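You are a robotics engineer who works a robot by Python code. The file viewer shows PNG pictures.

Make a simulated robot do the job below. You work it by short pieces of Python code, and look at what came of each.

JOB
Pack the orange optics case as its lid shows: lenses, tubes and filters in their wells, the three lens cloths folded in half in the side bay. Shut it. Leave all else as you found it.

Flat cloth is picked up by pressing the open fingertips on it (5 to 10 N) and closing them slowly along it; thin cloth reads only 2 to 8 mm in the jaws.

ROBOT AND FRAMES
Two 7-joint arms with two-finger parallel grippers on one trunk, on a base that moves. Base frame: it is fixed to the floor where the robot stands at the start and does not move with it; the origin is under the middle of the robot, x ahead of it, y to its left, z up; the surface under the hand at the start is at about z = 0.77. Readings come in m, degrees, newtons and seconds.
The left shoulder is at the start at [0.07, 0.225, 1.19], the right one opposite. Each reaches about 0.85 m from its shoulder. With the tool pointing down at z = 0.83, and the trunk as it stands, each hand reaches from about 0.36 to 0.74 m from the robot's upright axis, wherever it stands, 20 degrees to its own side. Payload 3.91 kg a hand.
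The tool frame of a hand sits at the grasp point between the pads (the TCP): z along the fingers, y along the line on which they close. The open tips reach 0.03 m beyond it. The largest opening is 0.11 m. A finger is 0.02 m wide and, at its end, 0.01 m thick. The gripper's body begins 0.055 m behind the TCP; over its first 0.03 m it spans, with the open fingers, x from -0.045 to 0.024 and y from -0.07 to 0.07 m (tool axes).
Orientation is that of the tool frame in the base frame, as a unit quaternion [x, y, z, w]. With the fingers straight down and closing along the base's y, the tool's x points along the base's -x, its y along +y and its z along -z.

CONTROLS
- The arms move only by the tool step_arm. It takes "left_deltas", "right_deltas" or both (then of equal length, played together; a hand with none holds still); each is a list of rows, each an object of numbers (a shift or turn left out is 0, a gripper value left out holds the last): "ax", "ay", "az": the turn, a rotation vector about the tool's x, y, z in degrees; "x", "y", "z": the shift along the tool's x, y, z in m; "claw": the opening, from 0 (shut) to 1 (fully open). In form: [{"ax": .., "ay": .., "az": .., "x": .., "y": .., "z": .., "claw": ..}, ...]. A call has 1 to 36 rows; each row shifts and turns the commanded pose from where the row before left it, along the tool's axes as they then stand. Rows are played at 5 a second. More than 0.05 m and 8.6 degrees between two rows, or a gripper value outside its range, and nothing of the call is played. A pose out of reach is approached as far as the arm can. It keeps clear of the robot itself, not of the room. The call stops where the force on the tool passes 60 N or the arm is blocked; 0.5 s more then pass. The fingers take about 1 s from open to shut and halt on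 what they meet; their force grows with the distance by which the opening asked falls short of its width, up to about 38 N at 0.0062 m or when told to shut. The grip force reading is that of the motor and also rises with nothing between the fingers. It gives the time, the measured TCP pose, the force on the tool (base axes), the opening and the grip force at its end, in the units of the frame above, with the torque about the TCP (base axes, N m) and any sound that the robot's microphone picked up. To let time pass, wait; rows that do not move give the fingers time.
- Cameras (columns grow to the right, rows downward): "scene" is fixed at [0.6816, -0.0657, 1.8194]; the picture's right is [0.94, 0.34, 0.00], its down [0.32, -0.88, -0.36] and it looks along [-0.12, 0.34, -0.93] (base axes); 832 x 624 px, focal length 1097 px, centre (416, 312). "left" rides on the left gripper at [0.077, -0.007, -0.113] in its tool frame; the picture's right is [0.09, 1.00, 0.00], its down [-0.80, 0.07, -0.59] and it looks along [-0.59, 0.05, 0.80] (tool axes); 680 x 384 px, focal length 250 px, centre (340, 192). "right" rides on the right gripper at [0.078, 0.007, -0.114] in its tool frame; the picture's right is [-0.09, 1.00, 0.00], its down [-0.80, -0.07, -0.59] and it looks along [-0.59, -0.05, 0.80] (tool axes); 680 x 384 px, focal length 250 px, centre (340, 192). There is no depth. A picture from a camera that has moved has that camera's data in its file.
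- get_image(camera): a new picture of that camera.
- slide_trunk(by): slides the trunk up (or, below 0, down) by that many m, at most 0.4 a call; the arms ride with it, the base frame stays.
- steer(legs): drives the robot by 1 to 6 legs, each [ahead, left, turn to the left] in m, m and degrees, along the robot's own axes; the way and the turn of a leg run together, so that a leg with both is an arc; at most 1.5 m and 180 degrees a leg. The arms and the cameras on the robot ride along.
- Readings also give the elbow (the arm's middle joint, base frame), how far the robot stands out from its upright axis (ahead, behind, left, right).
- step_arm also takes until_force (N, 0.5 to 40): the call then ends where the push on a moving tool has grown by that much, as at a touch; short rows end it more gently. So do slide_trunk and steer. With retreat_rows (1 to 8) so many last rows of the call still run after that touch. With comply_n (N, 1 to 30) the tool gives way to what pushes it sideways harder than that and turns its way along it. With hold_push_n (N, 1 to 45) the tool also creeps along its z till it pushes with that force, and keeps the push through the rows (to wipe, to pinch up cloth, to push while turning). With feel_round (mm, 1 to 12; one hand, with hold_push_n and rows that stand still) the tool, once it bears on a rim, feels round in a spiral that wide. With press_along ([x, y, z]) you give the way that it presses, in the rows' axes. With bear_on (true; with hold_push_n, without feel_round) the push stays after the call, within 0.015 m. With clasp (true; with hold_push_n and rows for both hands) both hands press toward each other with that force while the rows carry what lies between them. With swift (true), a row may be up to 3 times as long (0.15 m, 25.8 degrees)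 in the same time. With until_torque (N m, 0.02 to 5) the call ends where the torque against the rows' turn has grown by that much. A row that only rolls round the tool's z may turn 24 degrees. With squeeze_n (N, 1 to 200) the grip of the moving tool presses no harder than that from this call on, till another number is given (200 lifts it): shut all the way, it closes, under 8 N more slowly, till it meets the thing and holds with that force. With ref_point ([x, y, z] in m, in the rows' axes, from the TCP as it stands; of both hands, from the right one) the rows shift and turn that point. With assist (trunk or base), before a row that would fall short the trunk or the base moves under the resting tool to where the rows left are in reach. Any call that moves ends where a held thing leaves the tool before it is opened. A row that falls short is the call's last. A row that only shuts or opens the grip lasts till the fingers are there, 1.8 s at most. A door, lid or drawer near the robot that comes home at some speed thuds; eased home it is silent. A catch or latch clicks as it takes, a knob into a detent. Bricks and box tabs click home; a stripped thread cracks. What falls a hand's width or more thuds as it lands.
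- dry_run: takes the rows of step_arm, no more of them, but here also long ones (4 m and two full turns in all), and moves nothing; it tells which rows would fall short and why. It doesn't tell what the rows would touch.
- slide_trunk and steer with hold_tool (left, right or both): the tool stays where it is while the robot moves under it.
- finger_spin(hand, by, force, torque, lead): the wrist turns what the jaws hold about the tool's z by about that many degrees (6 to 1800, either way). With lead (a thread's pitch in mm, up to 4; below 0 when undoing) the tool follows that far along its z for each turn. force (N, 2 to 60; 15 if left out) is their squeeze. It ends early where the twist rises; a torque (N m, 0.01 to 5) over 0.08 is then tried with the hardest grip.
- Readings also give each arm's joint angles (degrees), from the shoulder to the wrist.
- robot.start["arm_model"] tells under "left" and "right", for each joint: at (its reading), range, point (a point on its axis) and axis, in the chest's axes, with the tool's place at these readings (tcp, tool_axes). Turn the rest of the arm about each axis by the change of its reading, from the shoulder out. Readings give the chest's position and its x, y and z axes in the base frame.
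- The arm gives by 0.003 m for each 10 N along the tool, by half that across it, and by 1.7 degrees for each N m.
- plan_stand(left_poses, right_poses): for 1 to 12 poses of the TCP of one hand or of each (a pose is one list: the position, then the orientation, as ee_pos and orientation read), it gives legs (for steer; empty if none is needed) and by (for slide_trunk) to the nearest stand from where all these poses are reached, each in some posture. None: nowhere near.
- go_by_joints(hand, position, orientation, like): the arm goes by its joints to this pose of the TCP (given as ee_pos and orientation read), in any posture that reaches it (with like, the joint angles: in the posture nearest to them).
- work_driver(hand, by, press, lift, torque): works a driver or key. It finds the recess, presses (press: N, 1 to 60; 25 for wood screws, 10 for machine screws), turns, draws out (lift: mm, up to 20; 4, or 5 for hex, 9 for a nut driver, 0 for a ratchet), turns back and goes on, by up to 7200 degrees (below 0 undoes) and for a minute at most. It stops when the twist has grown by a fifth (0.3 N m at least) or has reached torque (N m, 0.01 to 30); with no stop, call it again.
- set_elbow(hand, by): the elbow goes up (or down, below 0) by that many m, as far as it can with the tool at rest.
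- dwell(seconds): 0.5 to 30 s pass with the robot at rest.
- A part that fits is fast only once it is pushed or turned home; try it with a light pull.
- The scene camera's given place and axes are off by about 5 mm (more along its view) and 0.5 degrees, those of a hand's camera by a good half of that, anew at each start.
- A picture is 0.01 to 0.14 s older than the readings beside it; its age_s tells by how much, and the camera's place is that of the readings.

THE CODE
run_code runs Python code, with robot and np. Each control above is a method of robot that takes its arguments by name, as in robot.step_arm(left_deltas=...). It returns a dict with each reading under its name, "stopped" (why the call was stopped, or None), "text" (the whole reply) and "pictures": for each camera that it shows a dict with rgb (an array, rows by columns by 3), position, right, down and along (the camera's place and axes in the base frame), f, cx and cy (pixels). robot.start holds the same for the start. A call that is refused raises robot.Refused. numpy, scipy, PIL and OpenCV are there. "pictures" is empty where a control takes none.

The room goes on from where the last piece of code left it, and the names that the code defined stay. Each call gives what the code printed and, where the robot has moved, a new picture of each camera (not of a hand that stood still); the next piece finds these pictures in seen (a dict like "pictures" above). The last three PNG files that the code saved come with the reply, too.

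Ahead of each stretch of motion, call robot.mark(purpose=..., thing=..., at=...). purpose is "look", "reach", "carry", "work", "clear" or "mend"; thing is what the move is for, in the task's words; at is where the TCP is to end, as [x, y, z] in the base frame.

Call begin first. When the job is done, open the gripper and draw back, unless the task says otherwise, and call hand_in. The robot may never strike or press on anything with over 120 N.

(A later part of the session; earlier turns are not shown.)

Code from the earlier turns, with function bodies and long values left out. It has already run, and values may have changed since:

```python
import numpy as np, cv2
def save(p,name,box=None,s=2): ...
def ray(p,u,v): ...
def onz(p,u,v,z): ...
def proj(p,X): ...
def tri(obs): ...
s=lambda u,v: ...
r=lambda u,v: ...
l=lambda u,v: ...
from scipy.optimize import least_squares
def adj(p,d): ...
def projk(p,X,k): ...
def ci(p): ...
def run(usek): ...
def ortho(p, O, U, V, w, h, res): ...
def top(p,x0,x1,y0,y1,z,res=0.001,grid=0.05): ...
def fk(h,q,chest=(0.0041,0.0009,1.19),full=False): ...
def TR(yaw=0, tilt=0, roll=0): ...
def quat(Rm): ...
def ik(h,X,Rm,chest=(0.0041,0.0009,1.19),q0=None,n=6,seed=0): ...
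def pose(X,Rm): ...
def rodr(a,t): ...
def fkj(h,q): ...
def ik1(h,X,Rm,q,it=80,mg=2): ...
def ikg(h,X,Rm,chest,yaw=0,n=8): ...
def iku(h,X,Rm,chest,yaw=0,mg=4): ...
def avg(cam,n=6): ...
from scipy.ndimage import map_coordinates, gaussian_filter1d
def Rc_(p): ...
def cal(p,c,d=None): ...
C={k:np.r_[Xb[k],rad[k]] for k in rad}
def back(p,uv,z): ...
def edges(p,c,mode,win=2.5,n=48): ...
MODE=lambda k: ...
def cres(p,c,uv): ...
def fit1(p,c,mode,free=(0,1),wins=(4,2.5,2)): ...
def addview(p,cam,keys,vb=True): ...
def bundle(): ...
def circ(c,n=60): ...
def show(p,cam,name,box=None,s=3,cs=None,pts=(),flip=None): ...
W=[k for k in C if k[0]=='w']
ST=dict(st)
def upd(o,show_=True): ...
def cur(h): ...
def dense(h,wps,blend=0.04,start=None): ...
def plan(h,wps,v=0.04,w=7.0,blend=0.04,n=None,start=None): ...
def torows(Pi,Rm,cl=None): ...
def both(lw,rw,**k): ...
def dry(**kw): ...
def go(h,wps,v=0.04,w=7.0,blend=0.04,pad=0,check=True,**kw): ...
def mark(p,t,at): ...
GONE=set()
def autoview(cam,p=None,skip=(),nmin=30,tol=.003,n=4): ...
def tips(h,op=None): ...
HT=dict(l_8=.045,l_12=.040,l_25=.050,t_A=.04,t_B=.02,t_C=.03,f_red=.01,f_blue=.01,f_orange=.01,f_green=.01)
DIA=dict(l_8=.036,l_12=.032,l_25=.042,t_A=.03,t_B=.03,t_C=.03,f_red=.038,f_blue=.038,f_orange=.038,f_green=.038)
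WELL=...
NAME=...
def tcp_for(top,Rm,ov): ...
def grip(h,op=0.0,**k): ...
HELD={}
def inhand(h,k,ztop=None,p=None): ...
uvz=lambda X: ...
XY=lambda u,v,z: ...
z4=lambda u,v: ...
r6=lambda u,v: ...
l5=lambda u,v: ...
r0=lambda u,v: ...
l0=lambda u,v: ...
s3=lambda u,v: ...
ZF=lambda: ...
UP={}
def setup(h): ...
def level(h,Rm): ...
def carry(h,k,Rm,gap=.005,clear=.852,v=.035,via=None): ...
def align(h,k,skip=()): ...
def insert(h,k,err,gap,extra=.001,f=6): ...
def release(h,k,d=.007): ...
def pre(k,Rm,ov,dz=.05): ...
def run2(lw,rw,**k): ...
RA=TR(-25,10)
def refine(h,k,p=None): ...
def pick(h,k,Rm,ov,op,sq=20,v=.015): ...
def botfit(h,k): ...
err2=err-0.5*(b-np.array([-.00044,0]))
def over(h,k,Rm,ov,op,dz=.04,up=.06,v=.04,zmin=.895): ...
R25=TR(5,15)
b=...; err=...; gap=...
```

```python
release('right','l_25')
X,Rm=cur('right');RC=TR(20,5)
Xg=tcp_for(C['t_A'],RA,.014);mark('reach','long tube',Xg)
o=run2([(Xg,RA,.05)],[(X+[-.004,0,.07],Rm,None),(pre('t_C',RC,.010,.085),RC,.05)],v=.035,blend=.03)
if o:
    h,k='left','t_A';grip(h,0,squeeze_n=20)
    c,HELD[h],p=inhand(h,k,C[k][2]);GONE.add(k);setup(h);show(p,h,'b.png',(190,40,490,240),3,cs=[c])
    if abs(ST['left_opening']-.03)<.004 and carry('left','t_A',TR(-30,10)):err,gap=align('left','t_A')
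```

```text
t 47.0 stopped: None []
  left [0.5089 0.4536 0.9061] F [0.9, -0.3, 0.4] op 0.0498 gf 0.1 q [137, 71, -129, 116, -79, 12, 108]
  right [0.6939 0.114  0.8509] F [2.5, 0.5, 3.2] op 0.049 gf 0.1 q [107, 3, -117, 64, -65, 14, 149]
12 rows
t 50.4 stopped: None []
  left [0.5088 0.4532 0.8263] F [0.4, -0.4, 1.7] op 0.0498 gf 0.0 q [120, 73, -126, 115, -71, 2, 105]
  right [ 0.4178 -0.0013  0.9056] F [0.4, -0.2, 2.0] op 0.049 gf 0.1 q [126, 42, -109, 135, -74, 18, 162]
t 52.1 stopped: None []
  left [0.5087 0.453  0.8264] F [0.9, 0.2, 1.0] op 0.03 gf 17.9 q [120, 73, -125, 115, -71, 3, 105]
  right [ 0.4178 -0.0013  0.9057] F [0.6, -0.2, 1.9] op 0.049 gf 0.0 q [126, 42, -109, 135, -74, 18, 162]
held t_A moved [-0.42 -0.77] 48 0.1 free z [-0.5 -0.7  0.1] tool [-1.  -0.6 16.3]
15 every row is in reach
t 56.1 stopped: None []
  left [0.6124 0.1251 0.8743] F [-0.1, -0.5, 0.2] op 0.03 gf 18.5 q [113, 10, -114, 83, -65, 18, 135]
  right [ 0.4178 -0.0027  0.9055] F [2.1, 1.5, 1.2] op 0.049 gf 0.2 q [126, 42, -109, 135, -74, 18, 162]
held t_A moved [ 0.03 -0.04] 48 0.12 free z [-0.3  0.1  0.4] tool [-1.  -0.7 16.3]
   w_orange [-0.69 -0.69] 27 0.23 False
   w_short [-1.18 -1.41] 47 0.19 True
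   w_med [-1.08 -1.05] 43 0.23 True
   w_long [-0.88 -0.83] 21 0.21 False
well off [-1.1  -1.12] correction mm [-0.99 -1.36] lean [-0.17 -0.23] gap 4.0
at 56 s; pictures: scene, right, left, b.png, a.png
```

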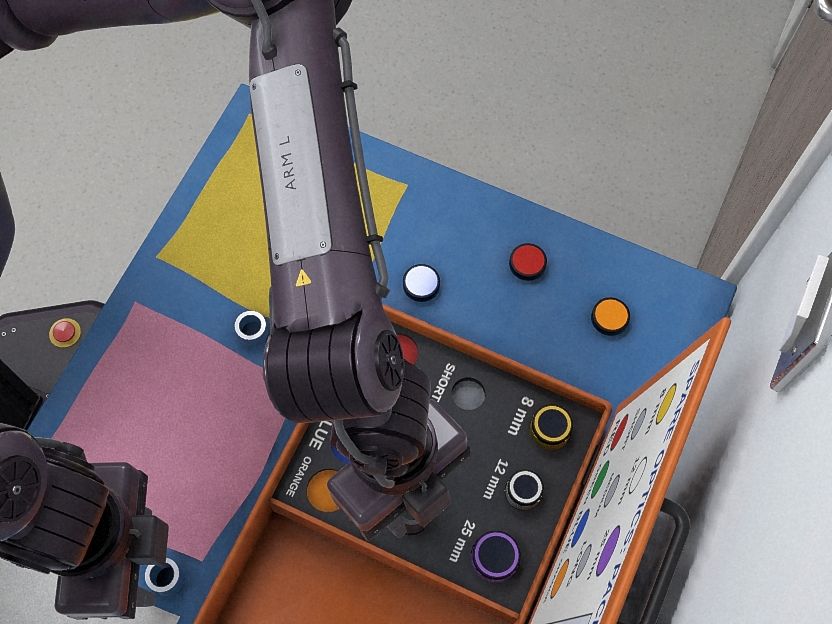

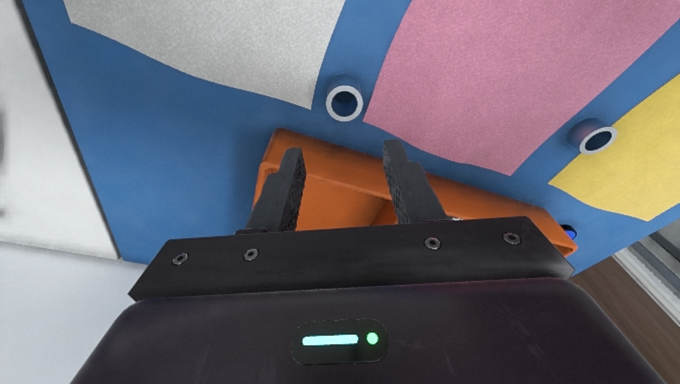

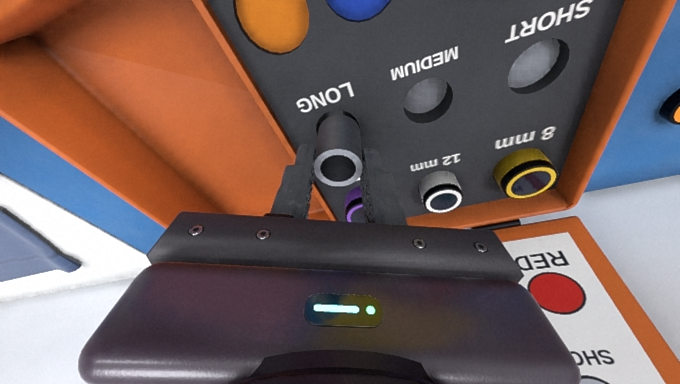

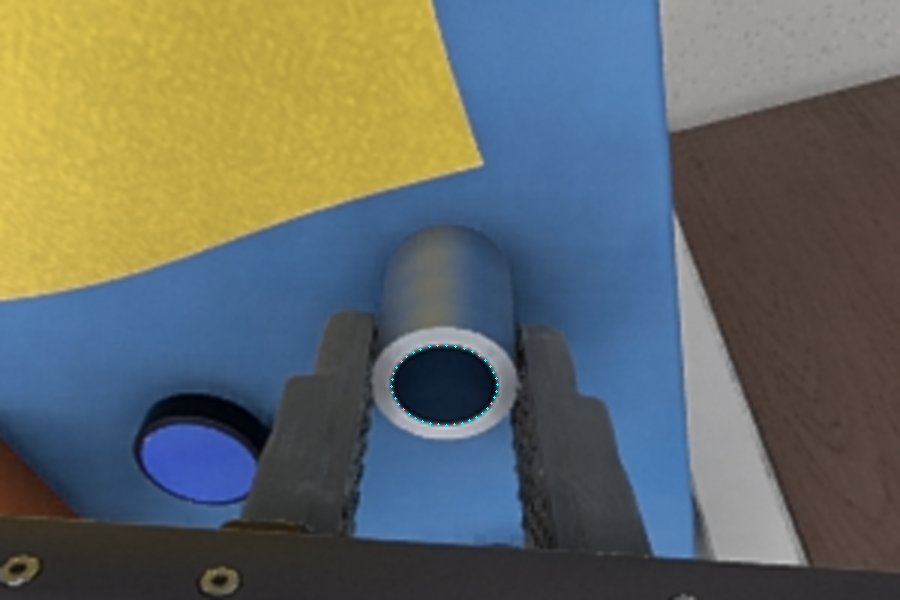

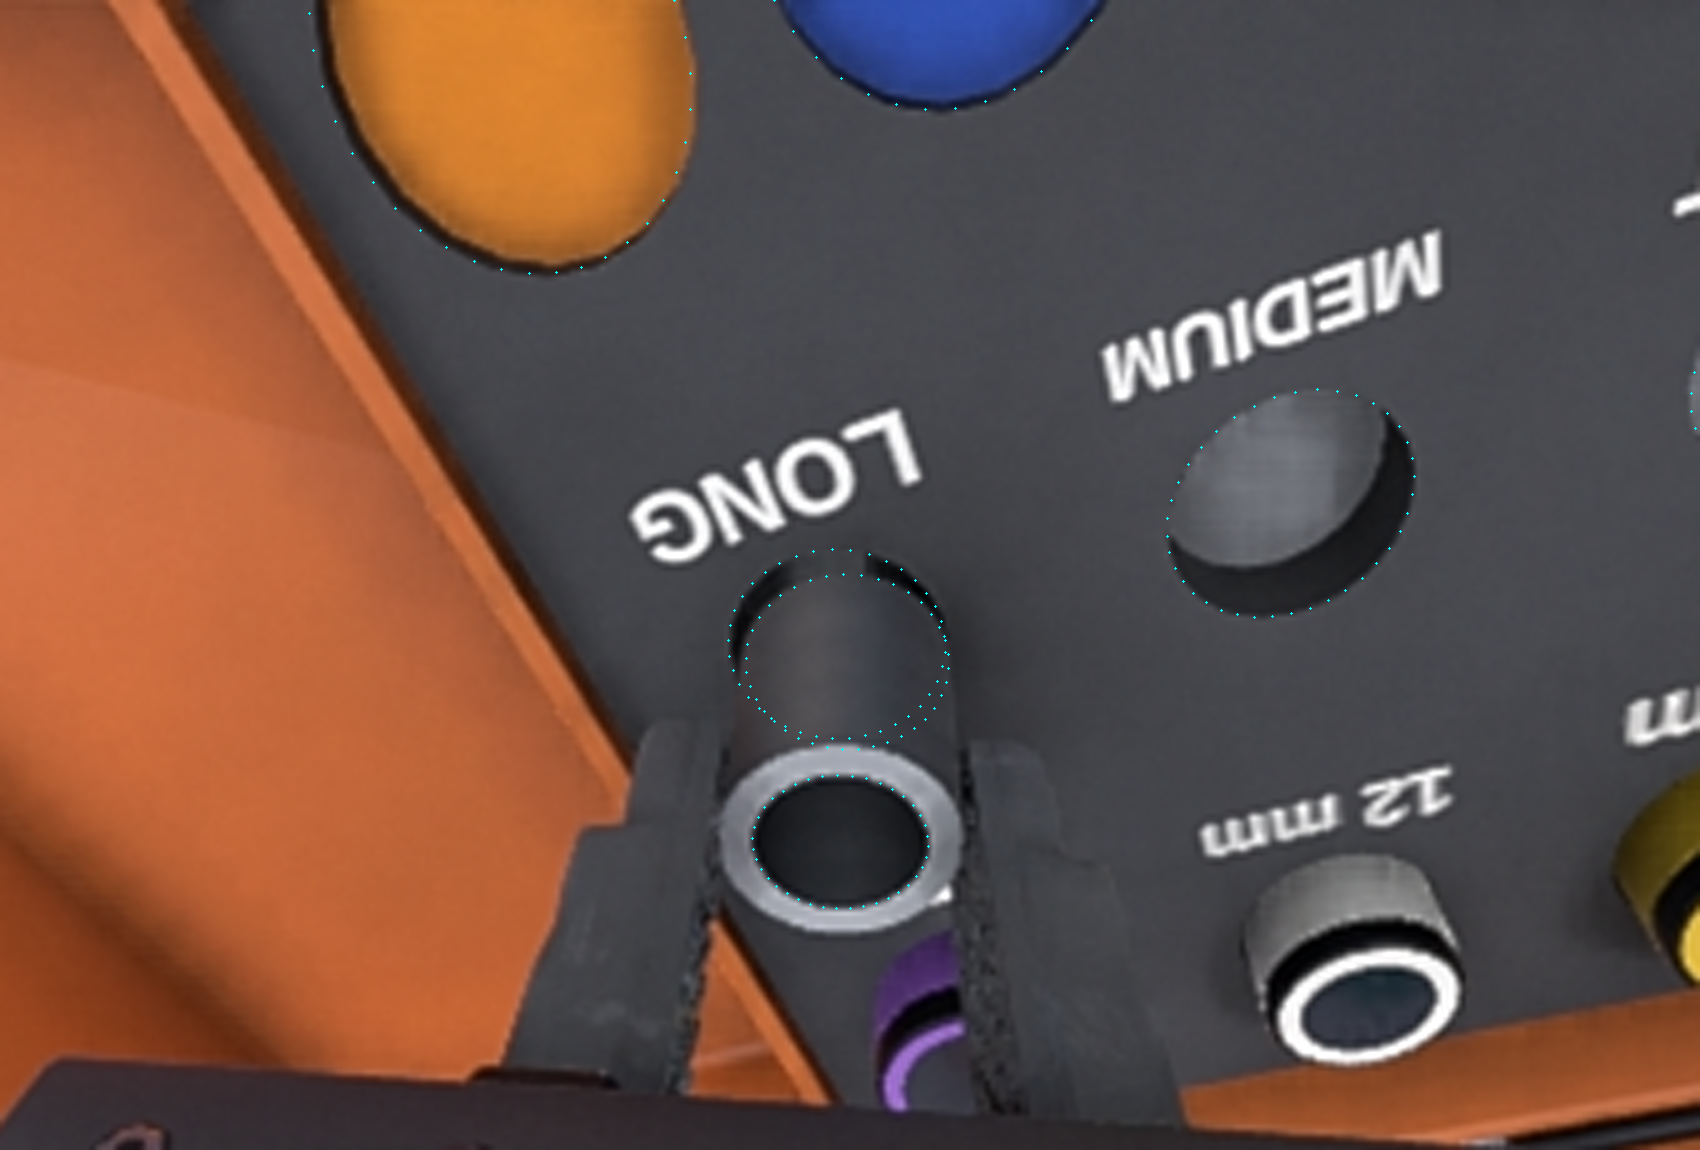

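```python
def finish_pick(h,k,sq=20):
    grip(h,0,squeeze_n=sq)
    c,HELD[h],p=inhand(h,k,C[k][2]);GONE.add(k);setup(h);show(p,h,'b.png',(190,40,490,240),2,cs=[c])
    return abs(ST[h+'_opening']-DIA[k])<.004
refine('right','t_C')
d=insert('left','t_A',np.array([-.0008,-.00105]),gap,extra=.0005)
if d>.0175:
    release('left','t_A')
    X,Rm=cur('left');RB=TR(-25,3);C['t_B'][2]=.7913
    Xg=tcp_for(C['t_C'],RC,.011);mark('reach','medium tube',Xg)
    o=run2([(X+[-.004,0,.07],Rm,None),(pre('t_B',RB,.008,.09),RB,.048)],[(Xg,RC,.049)],v=.035,blend=.03)
    if o and finish_pick('right','t_C'):
        if carry('right','t_C',TR(25,5)):err,gap=align('right','t_C')
```

```text
refine t_C [-1.1   2.05  0.    0.09] 48 0.1
t 57.8 stopped: None []
  left [0.6119 0.123  0.8503] F [0.2, -0.6, 1.7] op 0.03 gf 17.4 q [110, 10, -115, 83, -64, 15, 135]
  right [ 0.4178 -0.0028  0.9055] F [2.1, 1.5, 1.1] op 0.049 gf 0.0 q [126, 42, -109, 135, -74, 18, 162]
depth in well mm 20.0 of 20.0 xy [ 0.3 -1. ]
t 58.6 stopped: None []
  left [0.6118 0.1237 0.8493] F [0.1, -0.1, 0.2] op 0.0369 gf 0.1 q [110, 10, -115, 83, -64, 15, 135]
  right [ 0.4178 -0.0028  0.9055] F [2.0, 1.4, 1.1] op 0.049 gf 0.2 q [126, 42, -109, 135, -74, 18, 162]
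11 rows
t 61.8 stopped: None []
  left [0.3949 0.2553 0.9032] F [2.1, -0.9, -1.0] op 0.0479 gf 0.1 q [127, 43, -109, 138, -73, 20, 159]
  right [0.4168 0.0011 0.8204] F [0.3, -1.1, 1.8] op 0.049 gf 0.1 q [115, 39, -118, 133, -67, 2, 161]
t 63.5 stopped: None []
  left [0.3949 0.2553 0.9031] F [2.1, -0.9, -1.1] op 0.0479 gf 0.0 q [127, 43, -109, 138, -73, 20, 159]
  right [0.4161 0.001  0.8206] F [1.5, 0.3, 1.2] op 0.0296 gf 19.0 q [115, 38, -118, 133, -67, 2, 161]
held t_C moved [-1.08  1.85] 48 0.17 free z [-1.5  1.7  0.6] tool [ 0.   0.9 19.8]
13 every row is in reach
t 67.0 stopped: None []
  left [0.3952 0.256  0.9034] F [1.9, -1.2, -0.5] op 0.0479 gf 0.1 q [127, 43, -109, 138, -73, 20, 159]
  right [0.6203 0.1865 0.8698] F [1.4, 2.1, 0.8] op 0.0296 gf 18.1 q [112, -7, -119, 65, -66, 29, 139]
held t_C moved [-0.07  0.1 ] 48 0.22 free z [-0.7 -0.2  1.1] tool [ 0.   1.  19.8]
   w_red [-0.25  1.71] 48 0.17 True
   w_green [-0.69  1.56] 30 0.4 False
   w_short [-0.61  1.77] 42 0.17 True
   w_med [-0.53  1.98] 25 0.28 False
well off [-0.51  1.75] correction mm [-0.74  1.87] lean [-0.28  0.03] gap 5.6
at 67 s; pictures: scene, right, left, b.png, a.png
```

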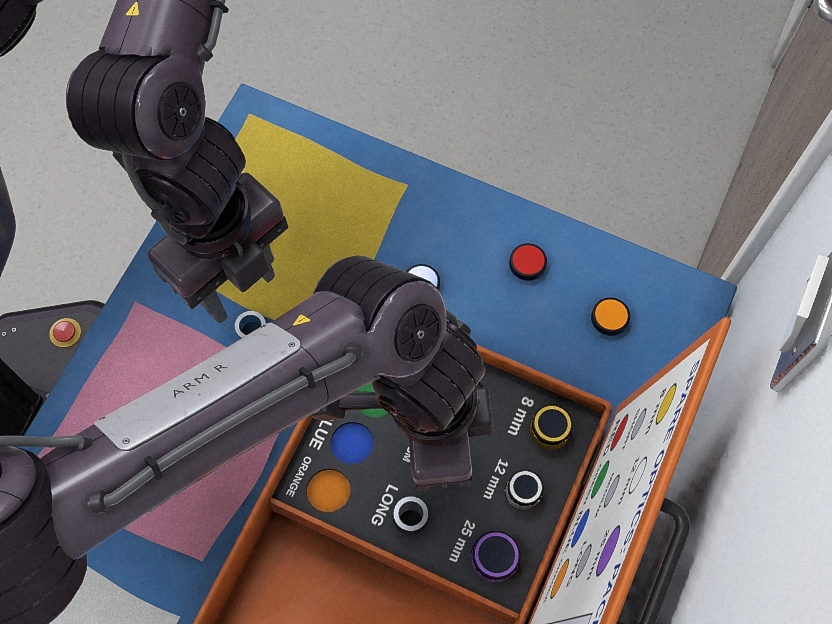

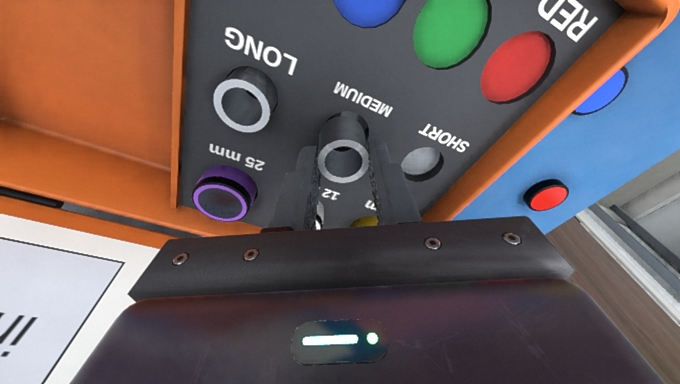

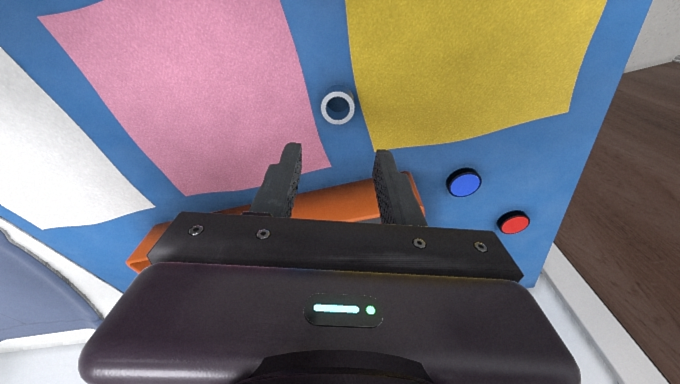

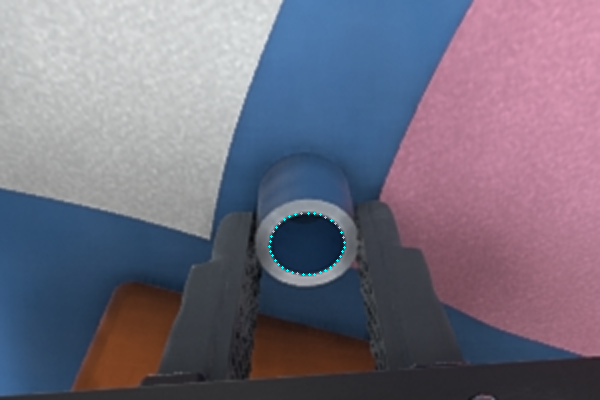

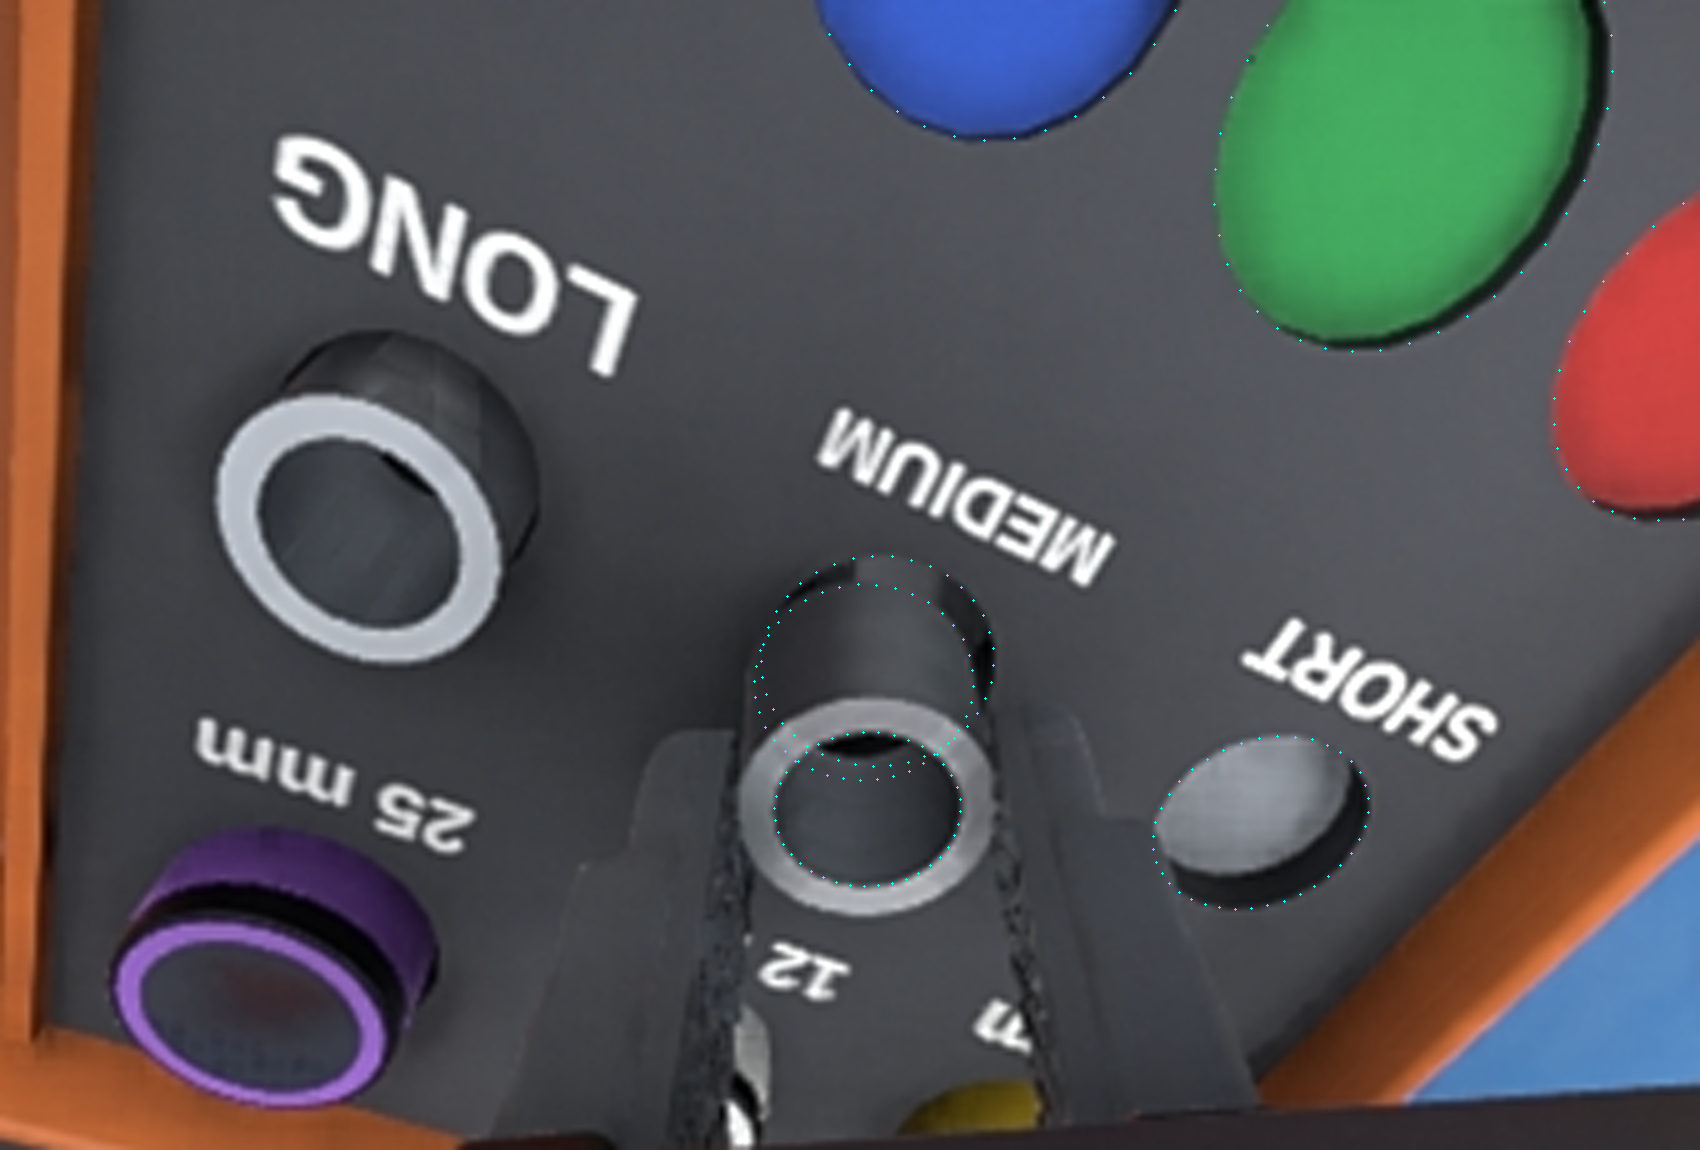

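```python
refine('left','t_B')
d=insert('right','t_C',err+np.array([0,.0001]),gap,extra=.0003)
if d>.0125:
    release('right','t_C')
    X,Rm=cur('right');RG=TR(35,0)
    Xg=tcp_for(C['t_B'],RB,.0085);mark('reach','short tube',Xg)
    o=run2([(Xg,RB,.048)],[(X+[-.002,0,.07],Rm,None),(pre('f_green',RG,.0065,.105)+[-.035,-.005,0],RG,.056)],v=.04,blend=.03)
    if o and finish_pick('left','t_B'):
        if carry('left','t_B',TR(-30,3)):err,gap=align('left','t_B')
```

```text
refine t_B [-1.37 -0.09  0.    0.17] 48 0.09
t 68.6 stopped: None []
  left [0.3951 0.256  0.9034] F [1.9, -1.2, -0.6] op 0.0479 gf 0.0 q [127, 43, -109, 138, -73, 20, 159]
  right [0.6193 0.1886 0.8492] F [1.8, -0.2, 3.9] op 0.0296 gf 18.8 q [110, -7, -119, 65, -65, 27, 139]
depth in well mm 15.0 of 15.0 xy [-0.3  0.1]
t 69.4 stopped: None []
  left [0.3953 0.2561 0.9032] F [1.9, -1.1, -0.6] op 0.0479 gf 0.1 q [127, 43, -109, 138, -73, 20, 159]
  right [0.6191 0.1885 0.8479] F [2.2, 0.0, 2.2] op 0.0369 gf 0.1 q [110, -7, -119, 65, -65, 27, 139]
12 rows
t 73.0 stopped: None []
  left [0.3932 0.2536 0.813 ] F [1.8, -0.1, 0.1] op 0.0479 gf 0.0 q [115, 38, -119, 136, -66, 2, 159]
  right [ 0.6781 -0.1532  0.9097] F [1.7, 0.5, 1.0] op 0.0559 gf 0.0 q [121, 24, -139, 65, -69, 40, 92]
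t 74.8 stopped: None []
  left [0.3935 0.2534 0.8127] F [1.8, -0.4, -0.2] op 0.0296 gf 17.7 q [115, 39, -119, 136, -66, 2, 159]
  right [ 0.6781 -0.1533  0.9097] F [1.7, 0.6, 1.1] op 0.0559 gf 0.1 q [121, 24, -139, 65, -69, 40, 92]
held t_B moved [-0.38 -1.69] 48 0.14 free z [-0.6 -1.6  0.4] tool [-0.2 -0.8 21.4]
12 every row is in reach
t 77.7 stopped: None []
  left [0.6254 0.2534 0.8613] F [0.6, -0.3, -0.2] op 0.0296 gf 16.9 q [115, 22, -122, 84, -67, 24, 121]
  right [ 0.6781 -0.1532  0.9098] F [1.7, 1.8, 1.3] op 0.0559 gf 0.1 q [121, 24, -139, 66, -69, 40, 92]
held t_B moved [0.01 0.07] 48 0.2 free z [-0.7  0.4  1.3] tool [-0.2 -0.7 21.4]
   w_red [-0.8  -1.24] 27 0.29 False
   w_green [-0.57 -1.25] 32 0.5 False
   w_blue [-0.6  -0.73] 48 0.33 True
   w_orange [-0.48 -0.19] 48 0.23 True
   w_short [-1.27 -1.35] 27 0.28 False
well off [-0.56 -0.53] correction mm [0.18 0.95] lean [-0.21 -0.2 ] gap 5.5
at 78 s; pictures: scene, right, left, b.png, a.png
```

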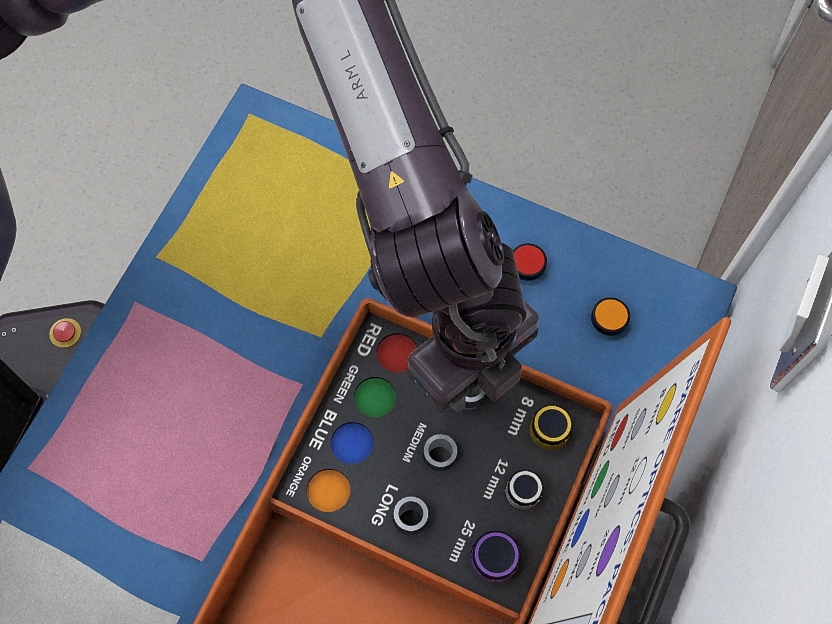

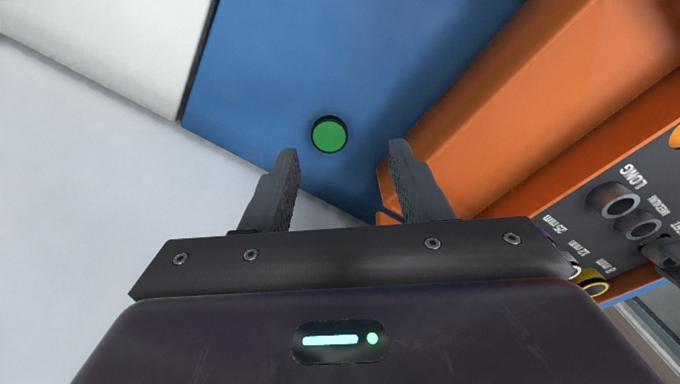

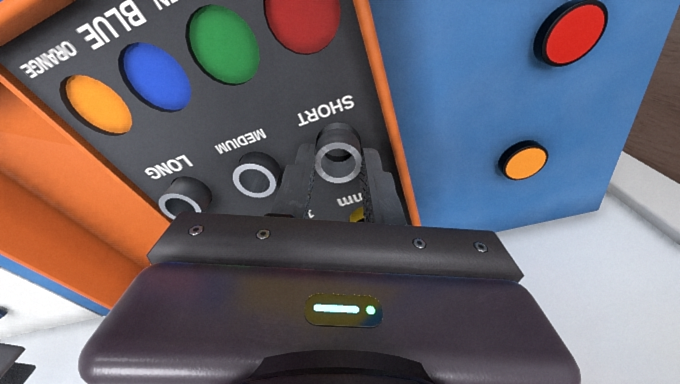

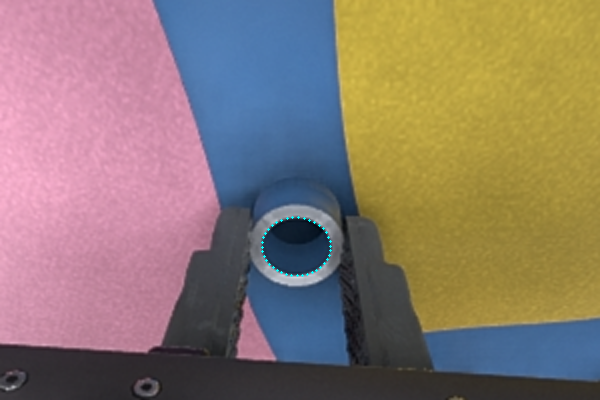

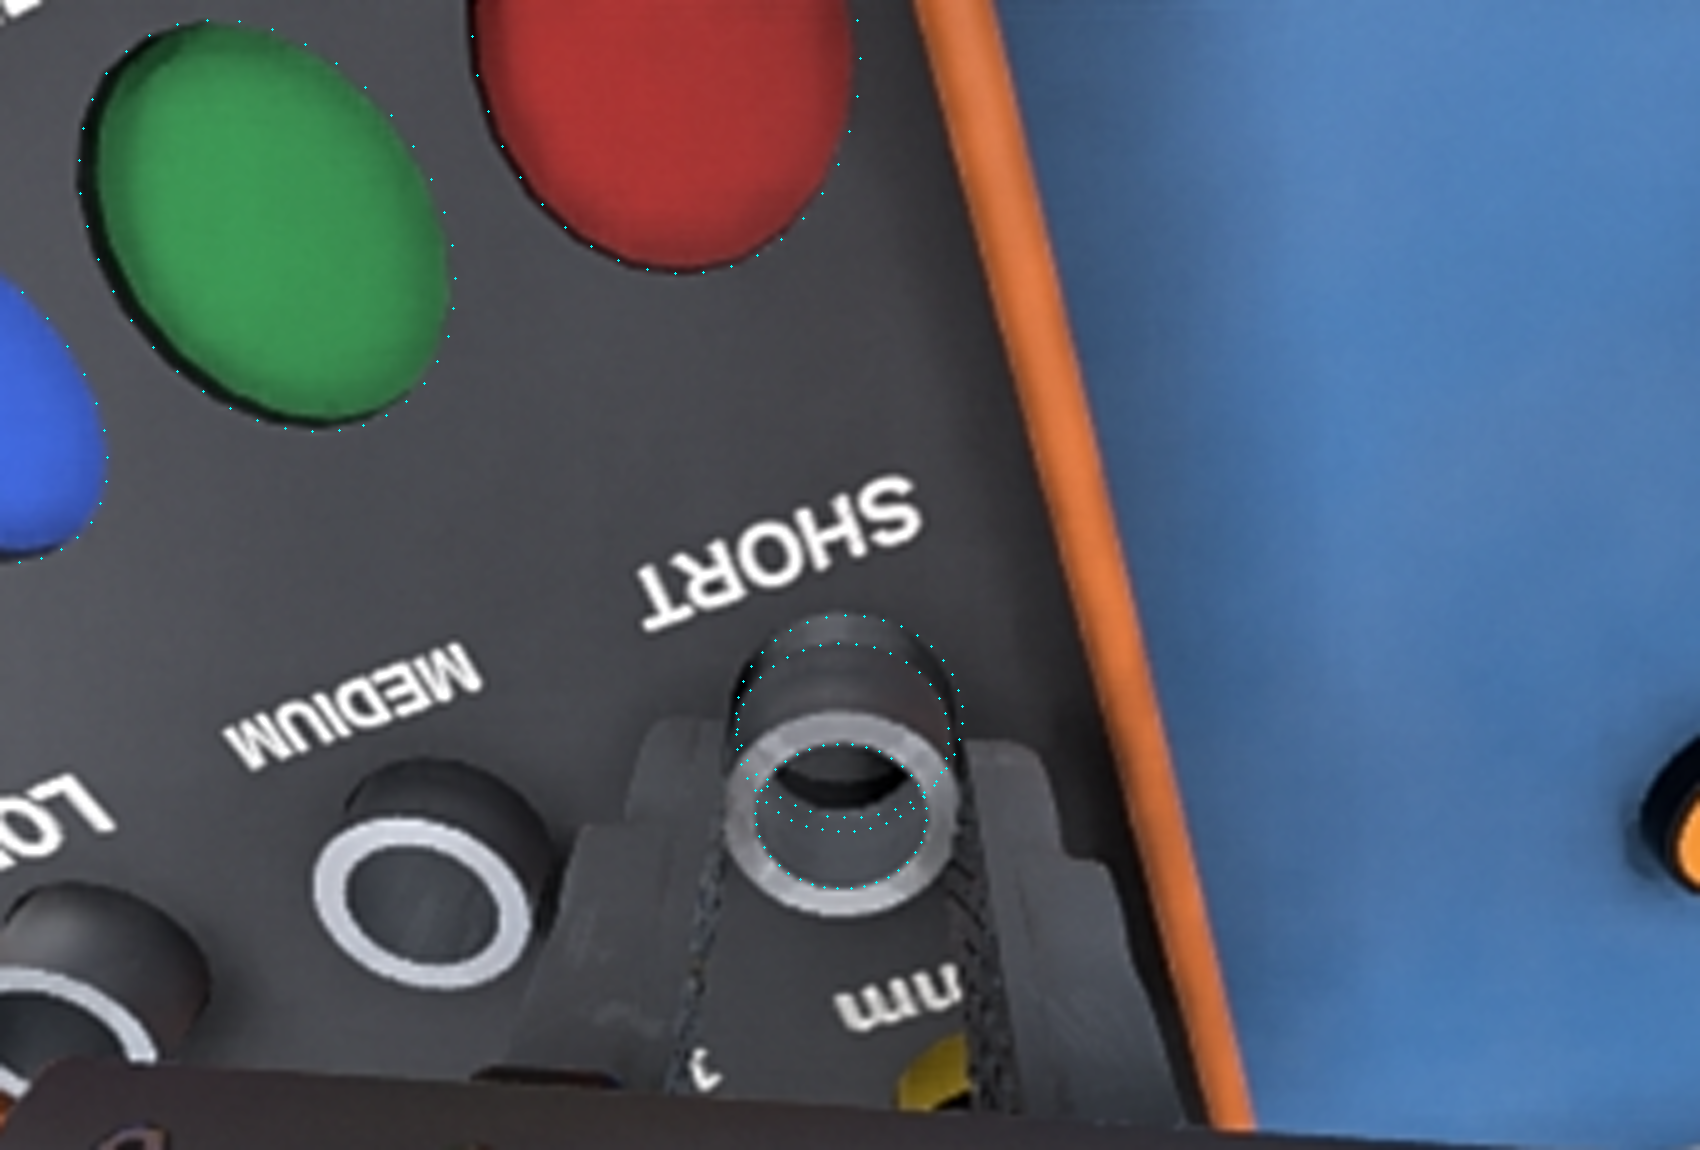

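```python
refine('right','f_green')
def align(h,k,skip=()):
    p=avg(h,4);q=cal(p,h);c,t,_=inhand(h,k,p=p);w=WELL[k];obs={}
    for j in W:
        if j in GONE or j in skip:continue
        u=proj(q,C[j][:3])
        if not(-10<u[0]<690 and -10<u[1]<215):continue
        cc,uv,e=fit1(q,C[j],'first',free=(0,1),wins=(3,2,2));dd=(cc-C[j])[:2]
        ok=len(uv)>=(20 if j==w else 25) and e<.52 and np.linalg.norm(dd)<.0035
        print('  ',j,np.round(dd*1000,2),len(uv),round(e,2),ok)
        if ok:obs[j]=uv
    def f(x):return np.concatenate([cres(q,C[j]+x/1000,uv) for j,uv in obs.items()]+[x/np.array([5,5,3,.5])])
    x=least_squares(f,np.zeros(4),loss='cauchy',f_scale=.5).x/1000
    wc=C[w][:3]+x[:3];o_=q['position'];wl=o_+(wc-o_)*(C[w][2]-o_[2])/(wc[2]-o_[2]);off=(wl-C[w][:3])[:2]
    X,Rm=cur(h);up=Rm@UP[h];bot=c[:3]-up*HT[k];err=C[w][:2]+off-bot[:2]
    print('fit',np.round(x*1000,2),'well off',np.round(off*1000,2),'correction mm',np.round(err*1000,2),'lean',np.round(np.degrees(up[:2]),2),'gap',round((bot[2]-ZF())*1000,1))
    show(p,h,'a.png',(200,40,480,220),5,cs=[c]+[C[j]+x for j in W if j not in GONE]+[np.r_[bot,DIA[k]/2]])
    return err,bot[2]-ZF()
d=insert('left','t_B',np.array([-.00045,.0001]),gap,extra=0)
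if d>.008:
    release('left','t_B')
    X,Rm=cur('left');RR=TR(-65,0)
    Xg=tcp_for(C['f_green'],RG,.0068);mark('reach','green filter',Xg)
    o=run2([(X+[-.002,0,.06],Rm,None),(pre('f_red',RR,.0068,.09),RR,.056)],[(Xg+[0,0,.05],RG,.056),(Xg,RG,.056)],v=.025,blend=.03)
    if o:finish_pick('right','f_green')
```

```text
refine f_green [-0.73  1.5   0.    0.15] 48 0.1
t 79.1 stopped: None []
  left [0.6258 0.2542 0.8464] F [0.8, 0.2, 1.1] op 0.0296 gf 17.4 q [114, 22, -123, 84, -66, 22, 121]
  right [ 0.6782 -0.1533  0.9096] F [1.9, 1.8, 1.3] op 0.0559 gf 0.1 q [121, 24, -139, 65, -69, 40, 92]
depth in well mm 9.5 of 10.0 xy [0.9 0.7]
t 80.5 stopped: None []
  left [0.6253 0.2545 0.8459] F [0.9, 0.0, 0.0] op 0.0365 gf 0.0 q [114, 22, -123, 84, -66, 22, 121]
  right [ 0.6783 -0.1533  0.9095] F [1.9, 1.9, 1.2] op 0.0559 gf 0.1 q [121, 24, -139, 65, -69, 40, 92]
11 rows
t 83.2 stopped: None []
  left [0.6369 0.4244 0.8946] F [0.6, -0.5, 0.9] op 0.0555 gf 0.1 q [124, 34, -137, 79, -70, 32, 64]
  right [ 0.7132 -0.1462  0.8047] F [1.9, 1.7, 1.0] op 0.0559 gf 0.0 q [102, 19, -130, 46, -69, 33, 85]
t 84.6 stopped: None []
  left [0.6367 0.4248 0.8937] F [0.5, -0.3, 1.0] op 0.0555 gf 0.1 q [124, 34, -137, 79, -70, 32, 64]
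  right [ 0.7133 -0.1464  0.8047] F [2.4, -1.0, 4.4] op 0.0372 gf 18.3 q [101, 18, -131, 46, -69, 33, 85]
held f_green moved [-1.27  0.79] 48 0.2 free z [-0.9  1.  -0.9] tool [ 1.3  1.1 23.2]
at 85 s; pictures: scene, right, left, b.png
```

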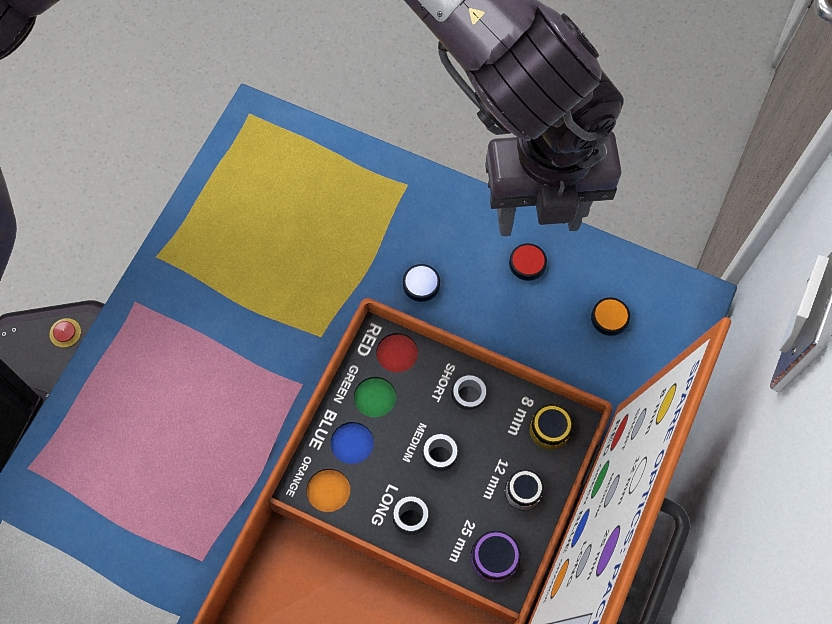

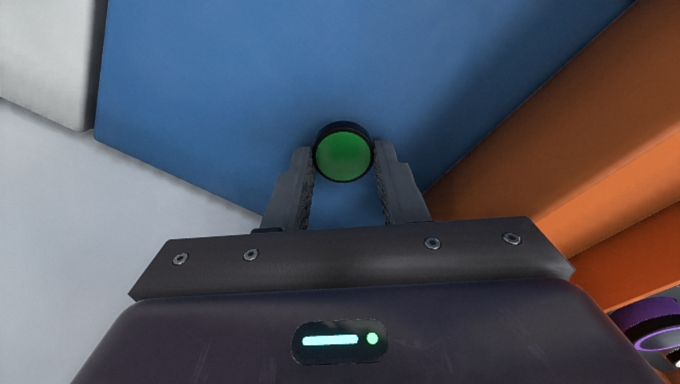

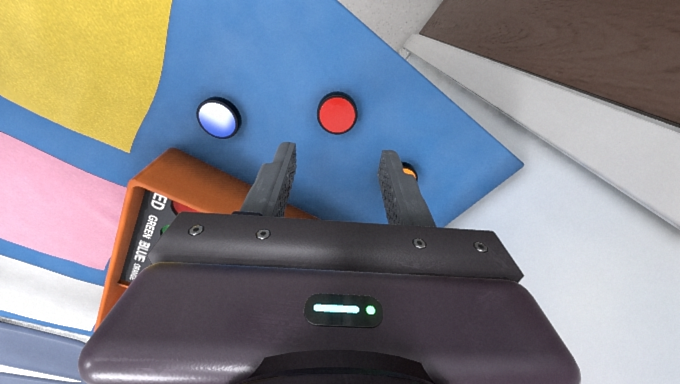

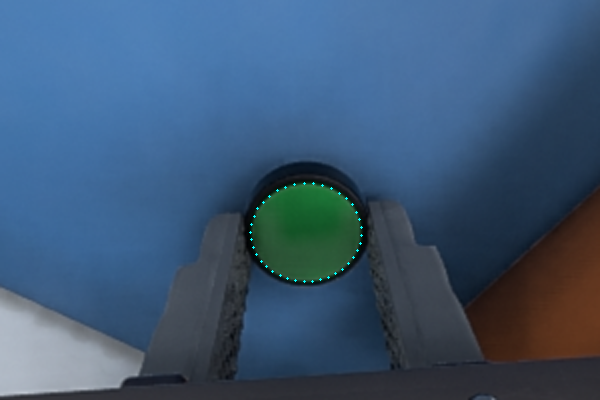

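```python
if carry('right','f_green',TR(55,0),gap=.004,via=[(XY(.05,-.29,.895),None,None)]):err,gap=align('right','f_green')
```

```text
17 every row is in reach
t 89.0 stopped: None []
  left [0.6367 0.4252 0.8939] F [0.3, -0.1, -0.3] op 0.0555 gf 0.0 q [124, 34, -137, 79, -70, 32, 64]
  right [0.5448 0.2197 0.8509] F [1.7, -1.3, 1.3] op 0.0372 gf 18.4 q [112, -9, -114, 74, -69, 28, 119]
held f_green moved [-0.24  0.17] 48 0.2 free z [-0.   0.5 -0.7] tool [ 1.3  1.4 23.2]
   w_red [-2.09  2.75] 23 0.24 False
   w_green [0.25 1.42] 20 0.32 True
   w_blue [0.54 1.03] 12 0.43 False
fit [0.16 1.34 0.27 0.02] well off [0.25 1.45] correction mm [1.45 2.03] lean [-0.06  0.07] gap 3.3
at 89 s; pictures: scene, right, a.png
```

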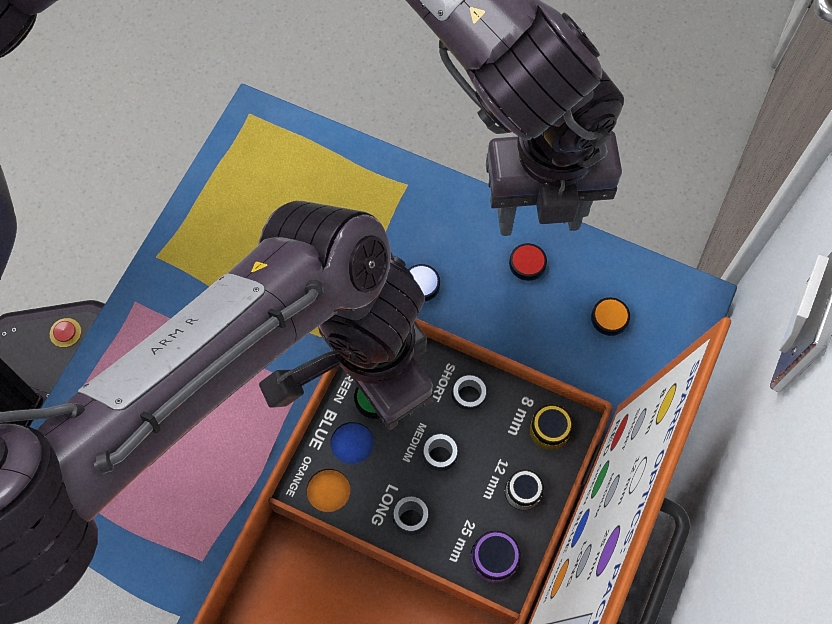

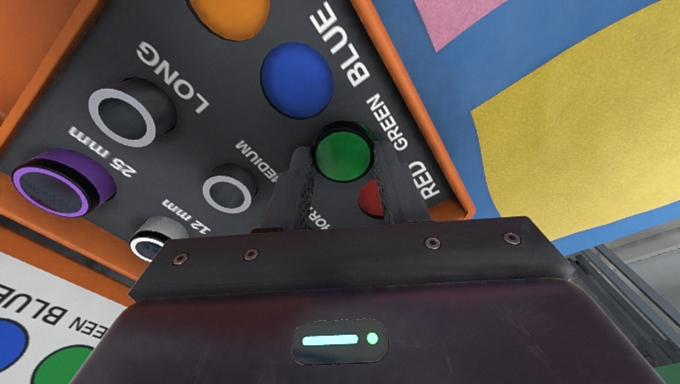

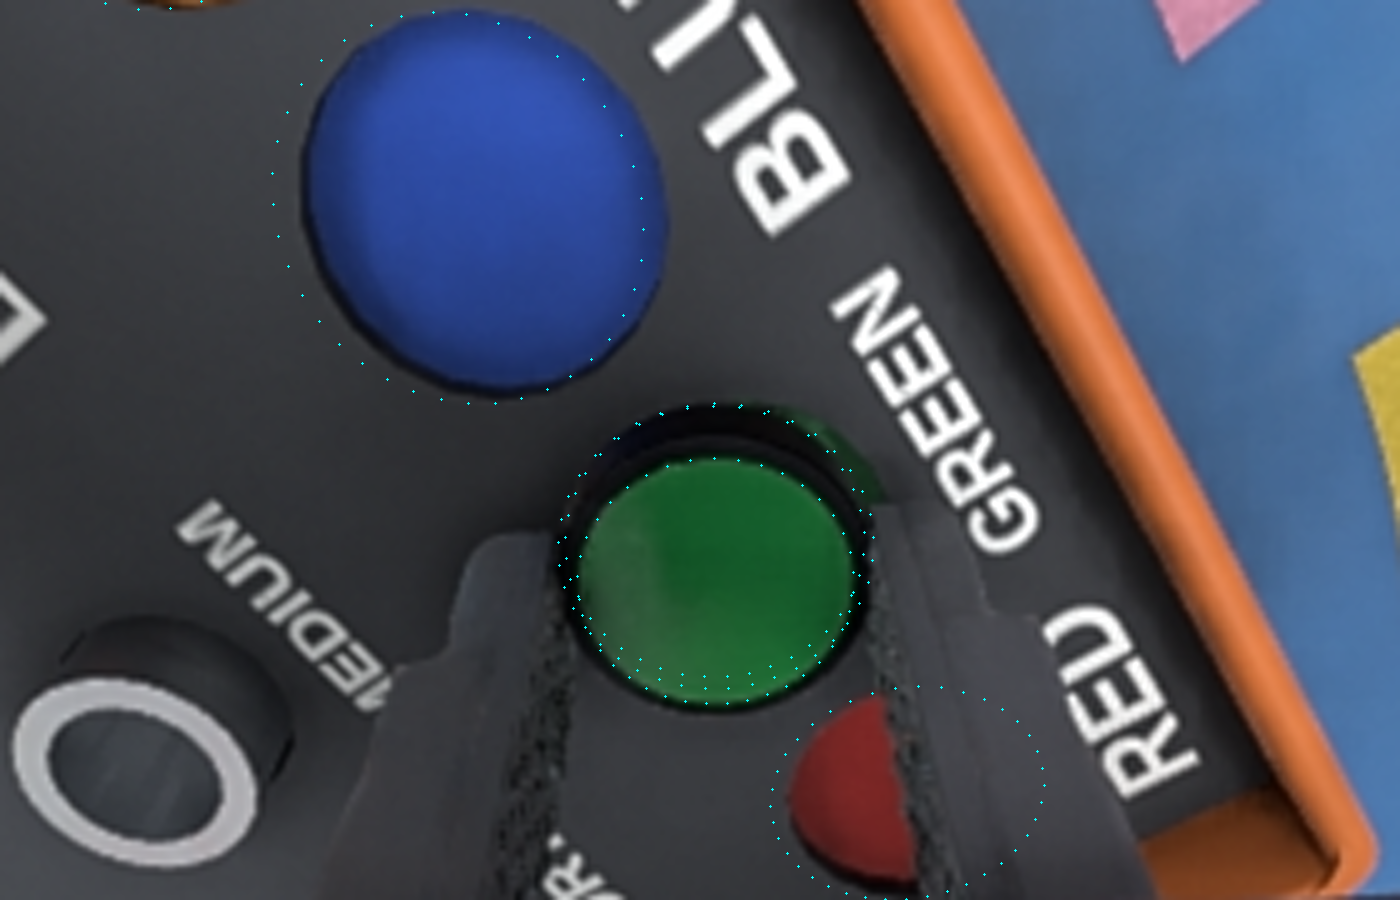

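```python
def align(h,k,skip=(),show_=True):
    p=avg(h,4);q=cal(p,h);c,t,_=inhand(h,k,p=p);w=WELL[k]
    js=[j for j in W if j not in GONE and j not in skip and -10<proj(q,C[j][:3])[0]<690 and -40<proj(q,C[j][:3])[1]<215]
    im=cv2.GaussianBlur(p['rgb'].astype(np.float32),(0,0),1.0);g=np.sqrt((cv2.Sobel(im,5,1,0)**2+cv2.Sobel(im,5,0,1)**2).sum(2));g=np.minimum(g,120)
    oth=[j for j in js if j!=w] or js;pts=np.vstack([circ(C[j],60) for j in oth]);best=(-1,None)
    for dx in np.arange(-.006,.0061,.0005):
        for dy in np.arange(-.006,.0061,.0005):
            uv=proj(q,pts+[dx,dy,0])-.5;s_=map_coordinates(g,uv[:,::-1].T,order=1).mean()
            if s_>best[0]:best=(s_,np.array([dx,dy,0,0]))
    x0=best[1];obs={};print('coarse',x0[:2]*1000)
    for j in js:
        cc,uv,e=fit1(q,C[j]+x0,'first',free=(0,1),wins=(2.5,2,2));dd=(cc-C[j])[:2]
        ok=j!=w and len(uv)>=18 and e<.52 and np.linalg.norm(dd-x0[:2])<.0015
        print('  ',j,np.round(dd*1000,2),len(uv),round(e,2),ok)
        if ok:obs[j]=uv
    def f(x):return np.concatenate([cres(q,C[j]+x/1000,uv) for j,uv in obs.items()]+[(x-x0*1000)/np.array([5,5,1,.3])])
    x=least_squares(f,x0*1000,loss='cauchy',f_scale=.5).x/1000
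    wc=C[w][:3]+x[:3];o_=q['position'];wl=o_+(wc-o_)*(C[w][2]-o_[2])/(wc[2]-o_[2]);off=(wl-C[w][:3])[:2]
    X,Rm=cur(h);up=Rm@UP[h];bot=c[:3]-up*HT[k];err=C[w][:2]+off-bot[:2]
    print('fit',np.round(x*1000,2),'well off',np.round(off*1000,2),'correction mm',np.round(err*1000,2),'lean',np.round(np.degrees(up[:2]),2),'gap',round((bot[2]-ZF())*1000,1))
    if show_:show(p,h,'a.png',(200,0,480,220),4,cs=[c]+[C[j]+x for j in W if j not in GONE]+[np.r_[bot,DIA[k]/2]])
    return err,bot[2]-ZF()
err,gap=align('right','f_green')
ps=avg('scene',3)
for j in('w_blue','w_orange'):print(j,np.round((fit1(cal(ps,'scene'),C[j],'first')[0]-C[j])*1000,2))
```

```text
held f_green moved [-0.24  0.17] 48 0.2 free z [-0.   0.5 -0.7] tool [ 1.3  1.4 23.2]
coarse [-2.  3.]
   w_red [-2.09  2.76] 23 0.24 True
   w_green [-2.01  2.93] 17 0.34 False
   w_blue [-2.17  2.94] 47 0.26 True
   w_orange [-2.15  3.14] 20 0.27 True
fit [-2.01  3.01 -0.49  0.02] well off [-2.16  2.81] correction mm [-0.95  3.38] lean [-0.06  0.07] gap 3.3
w_blue [-0.   -0.05  0.    0.  ]
w_orange [0.09 0.02 0.   0.  ]
at 89 s; pictures: a.png
```

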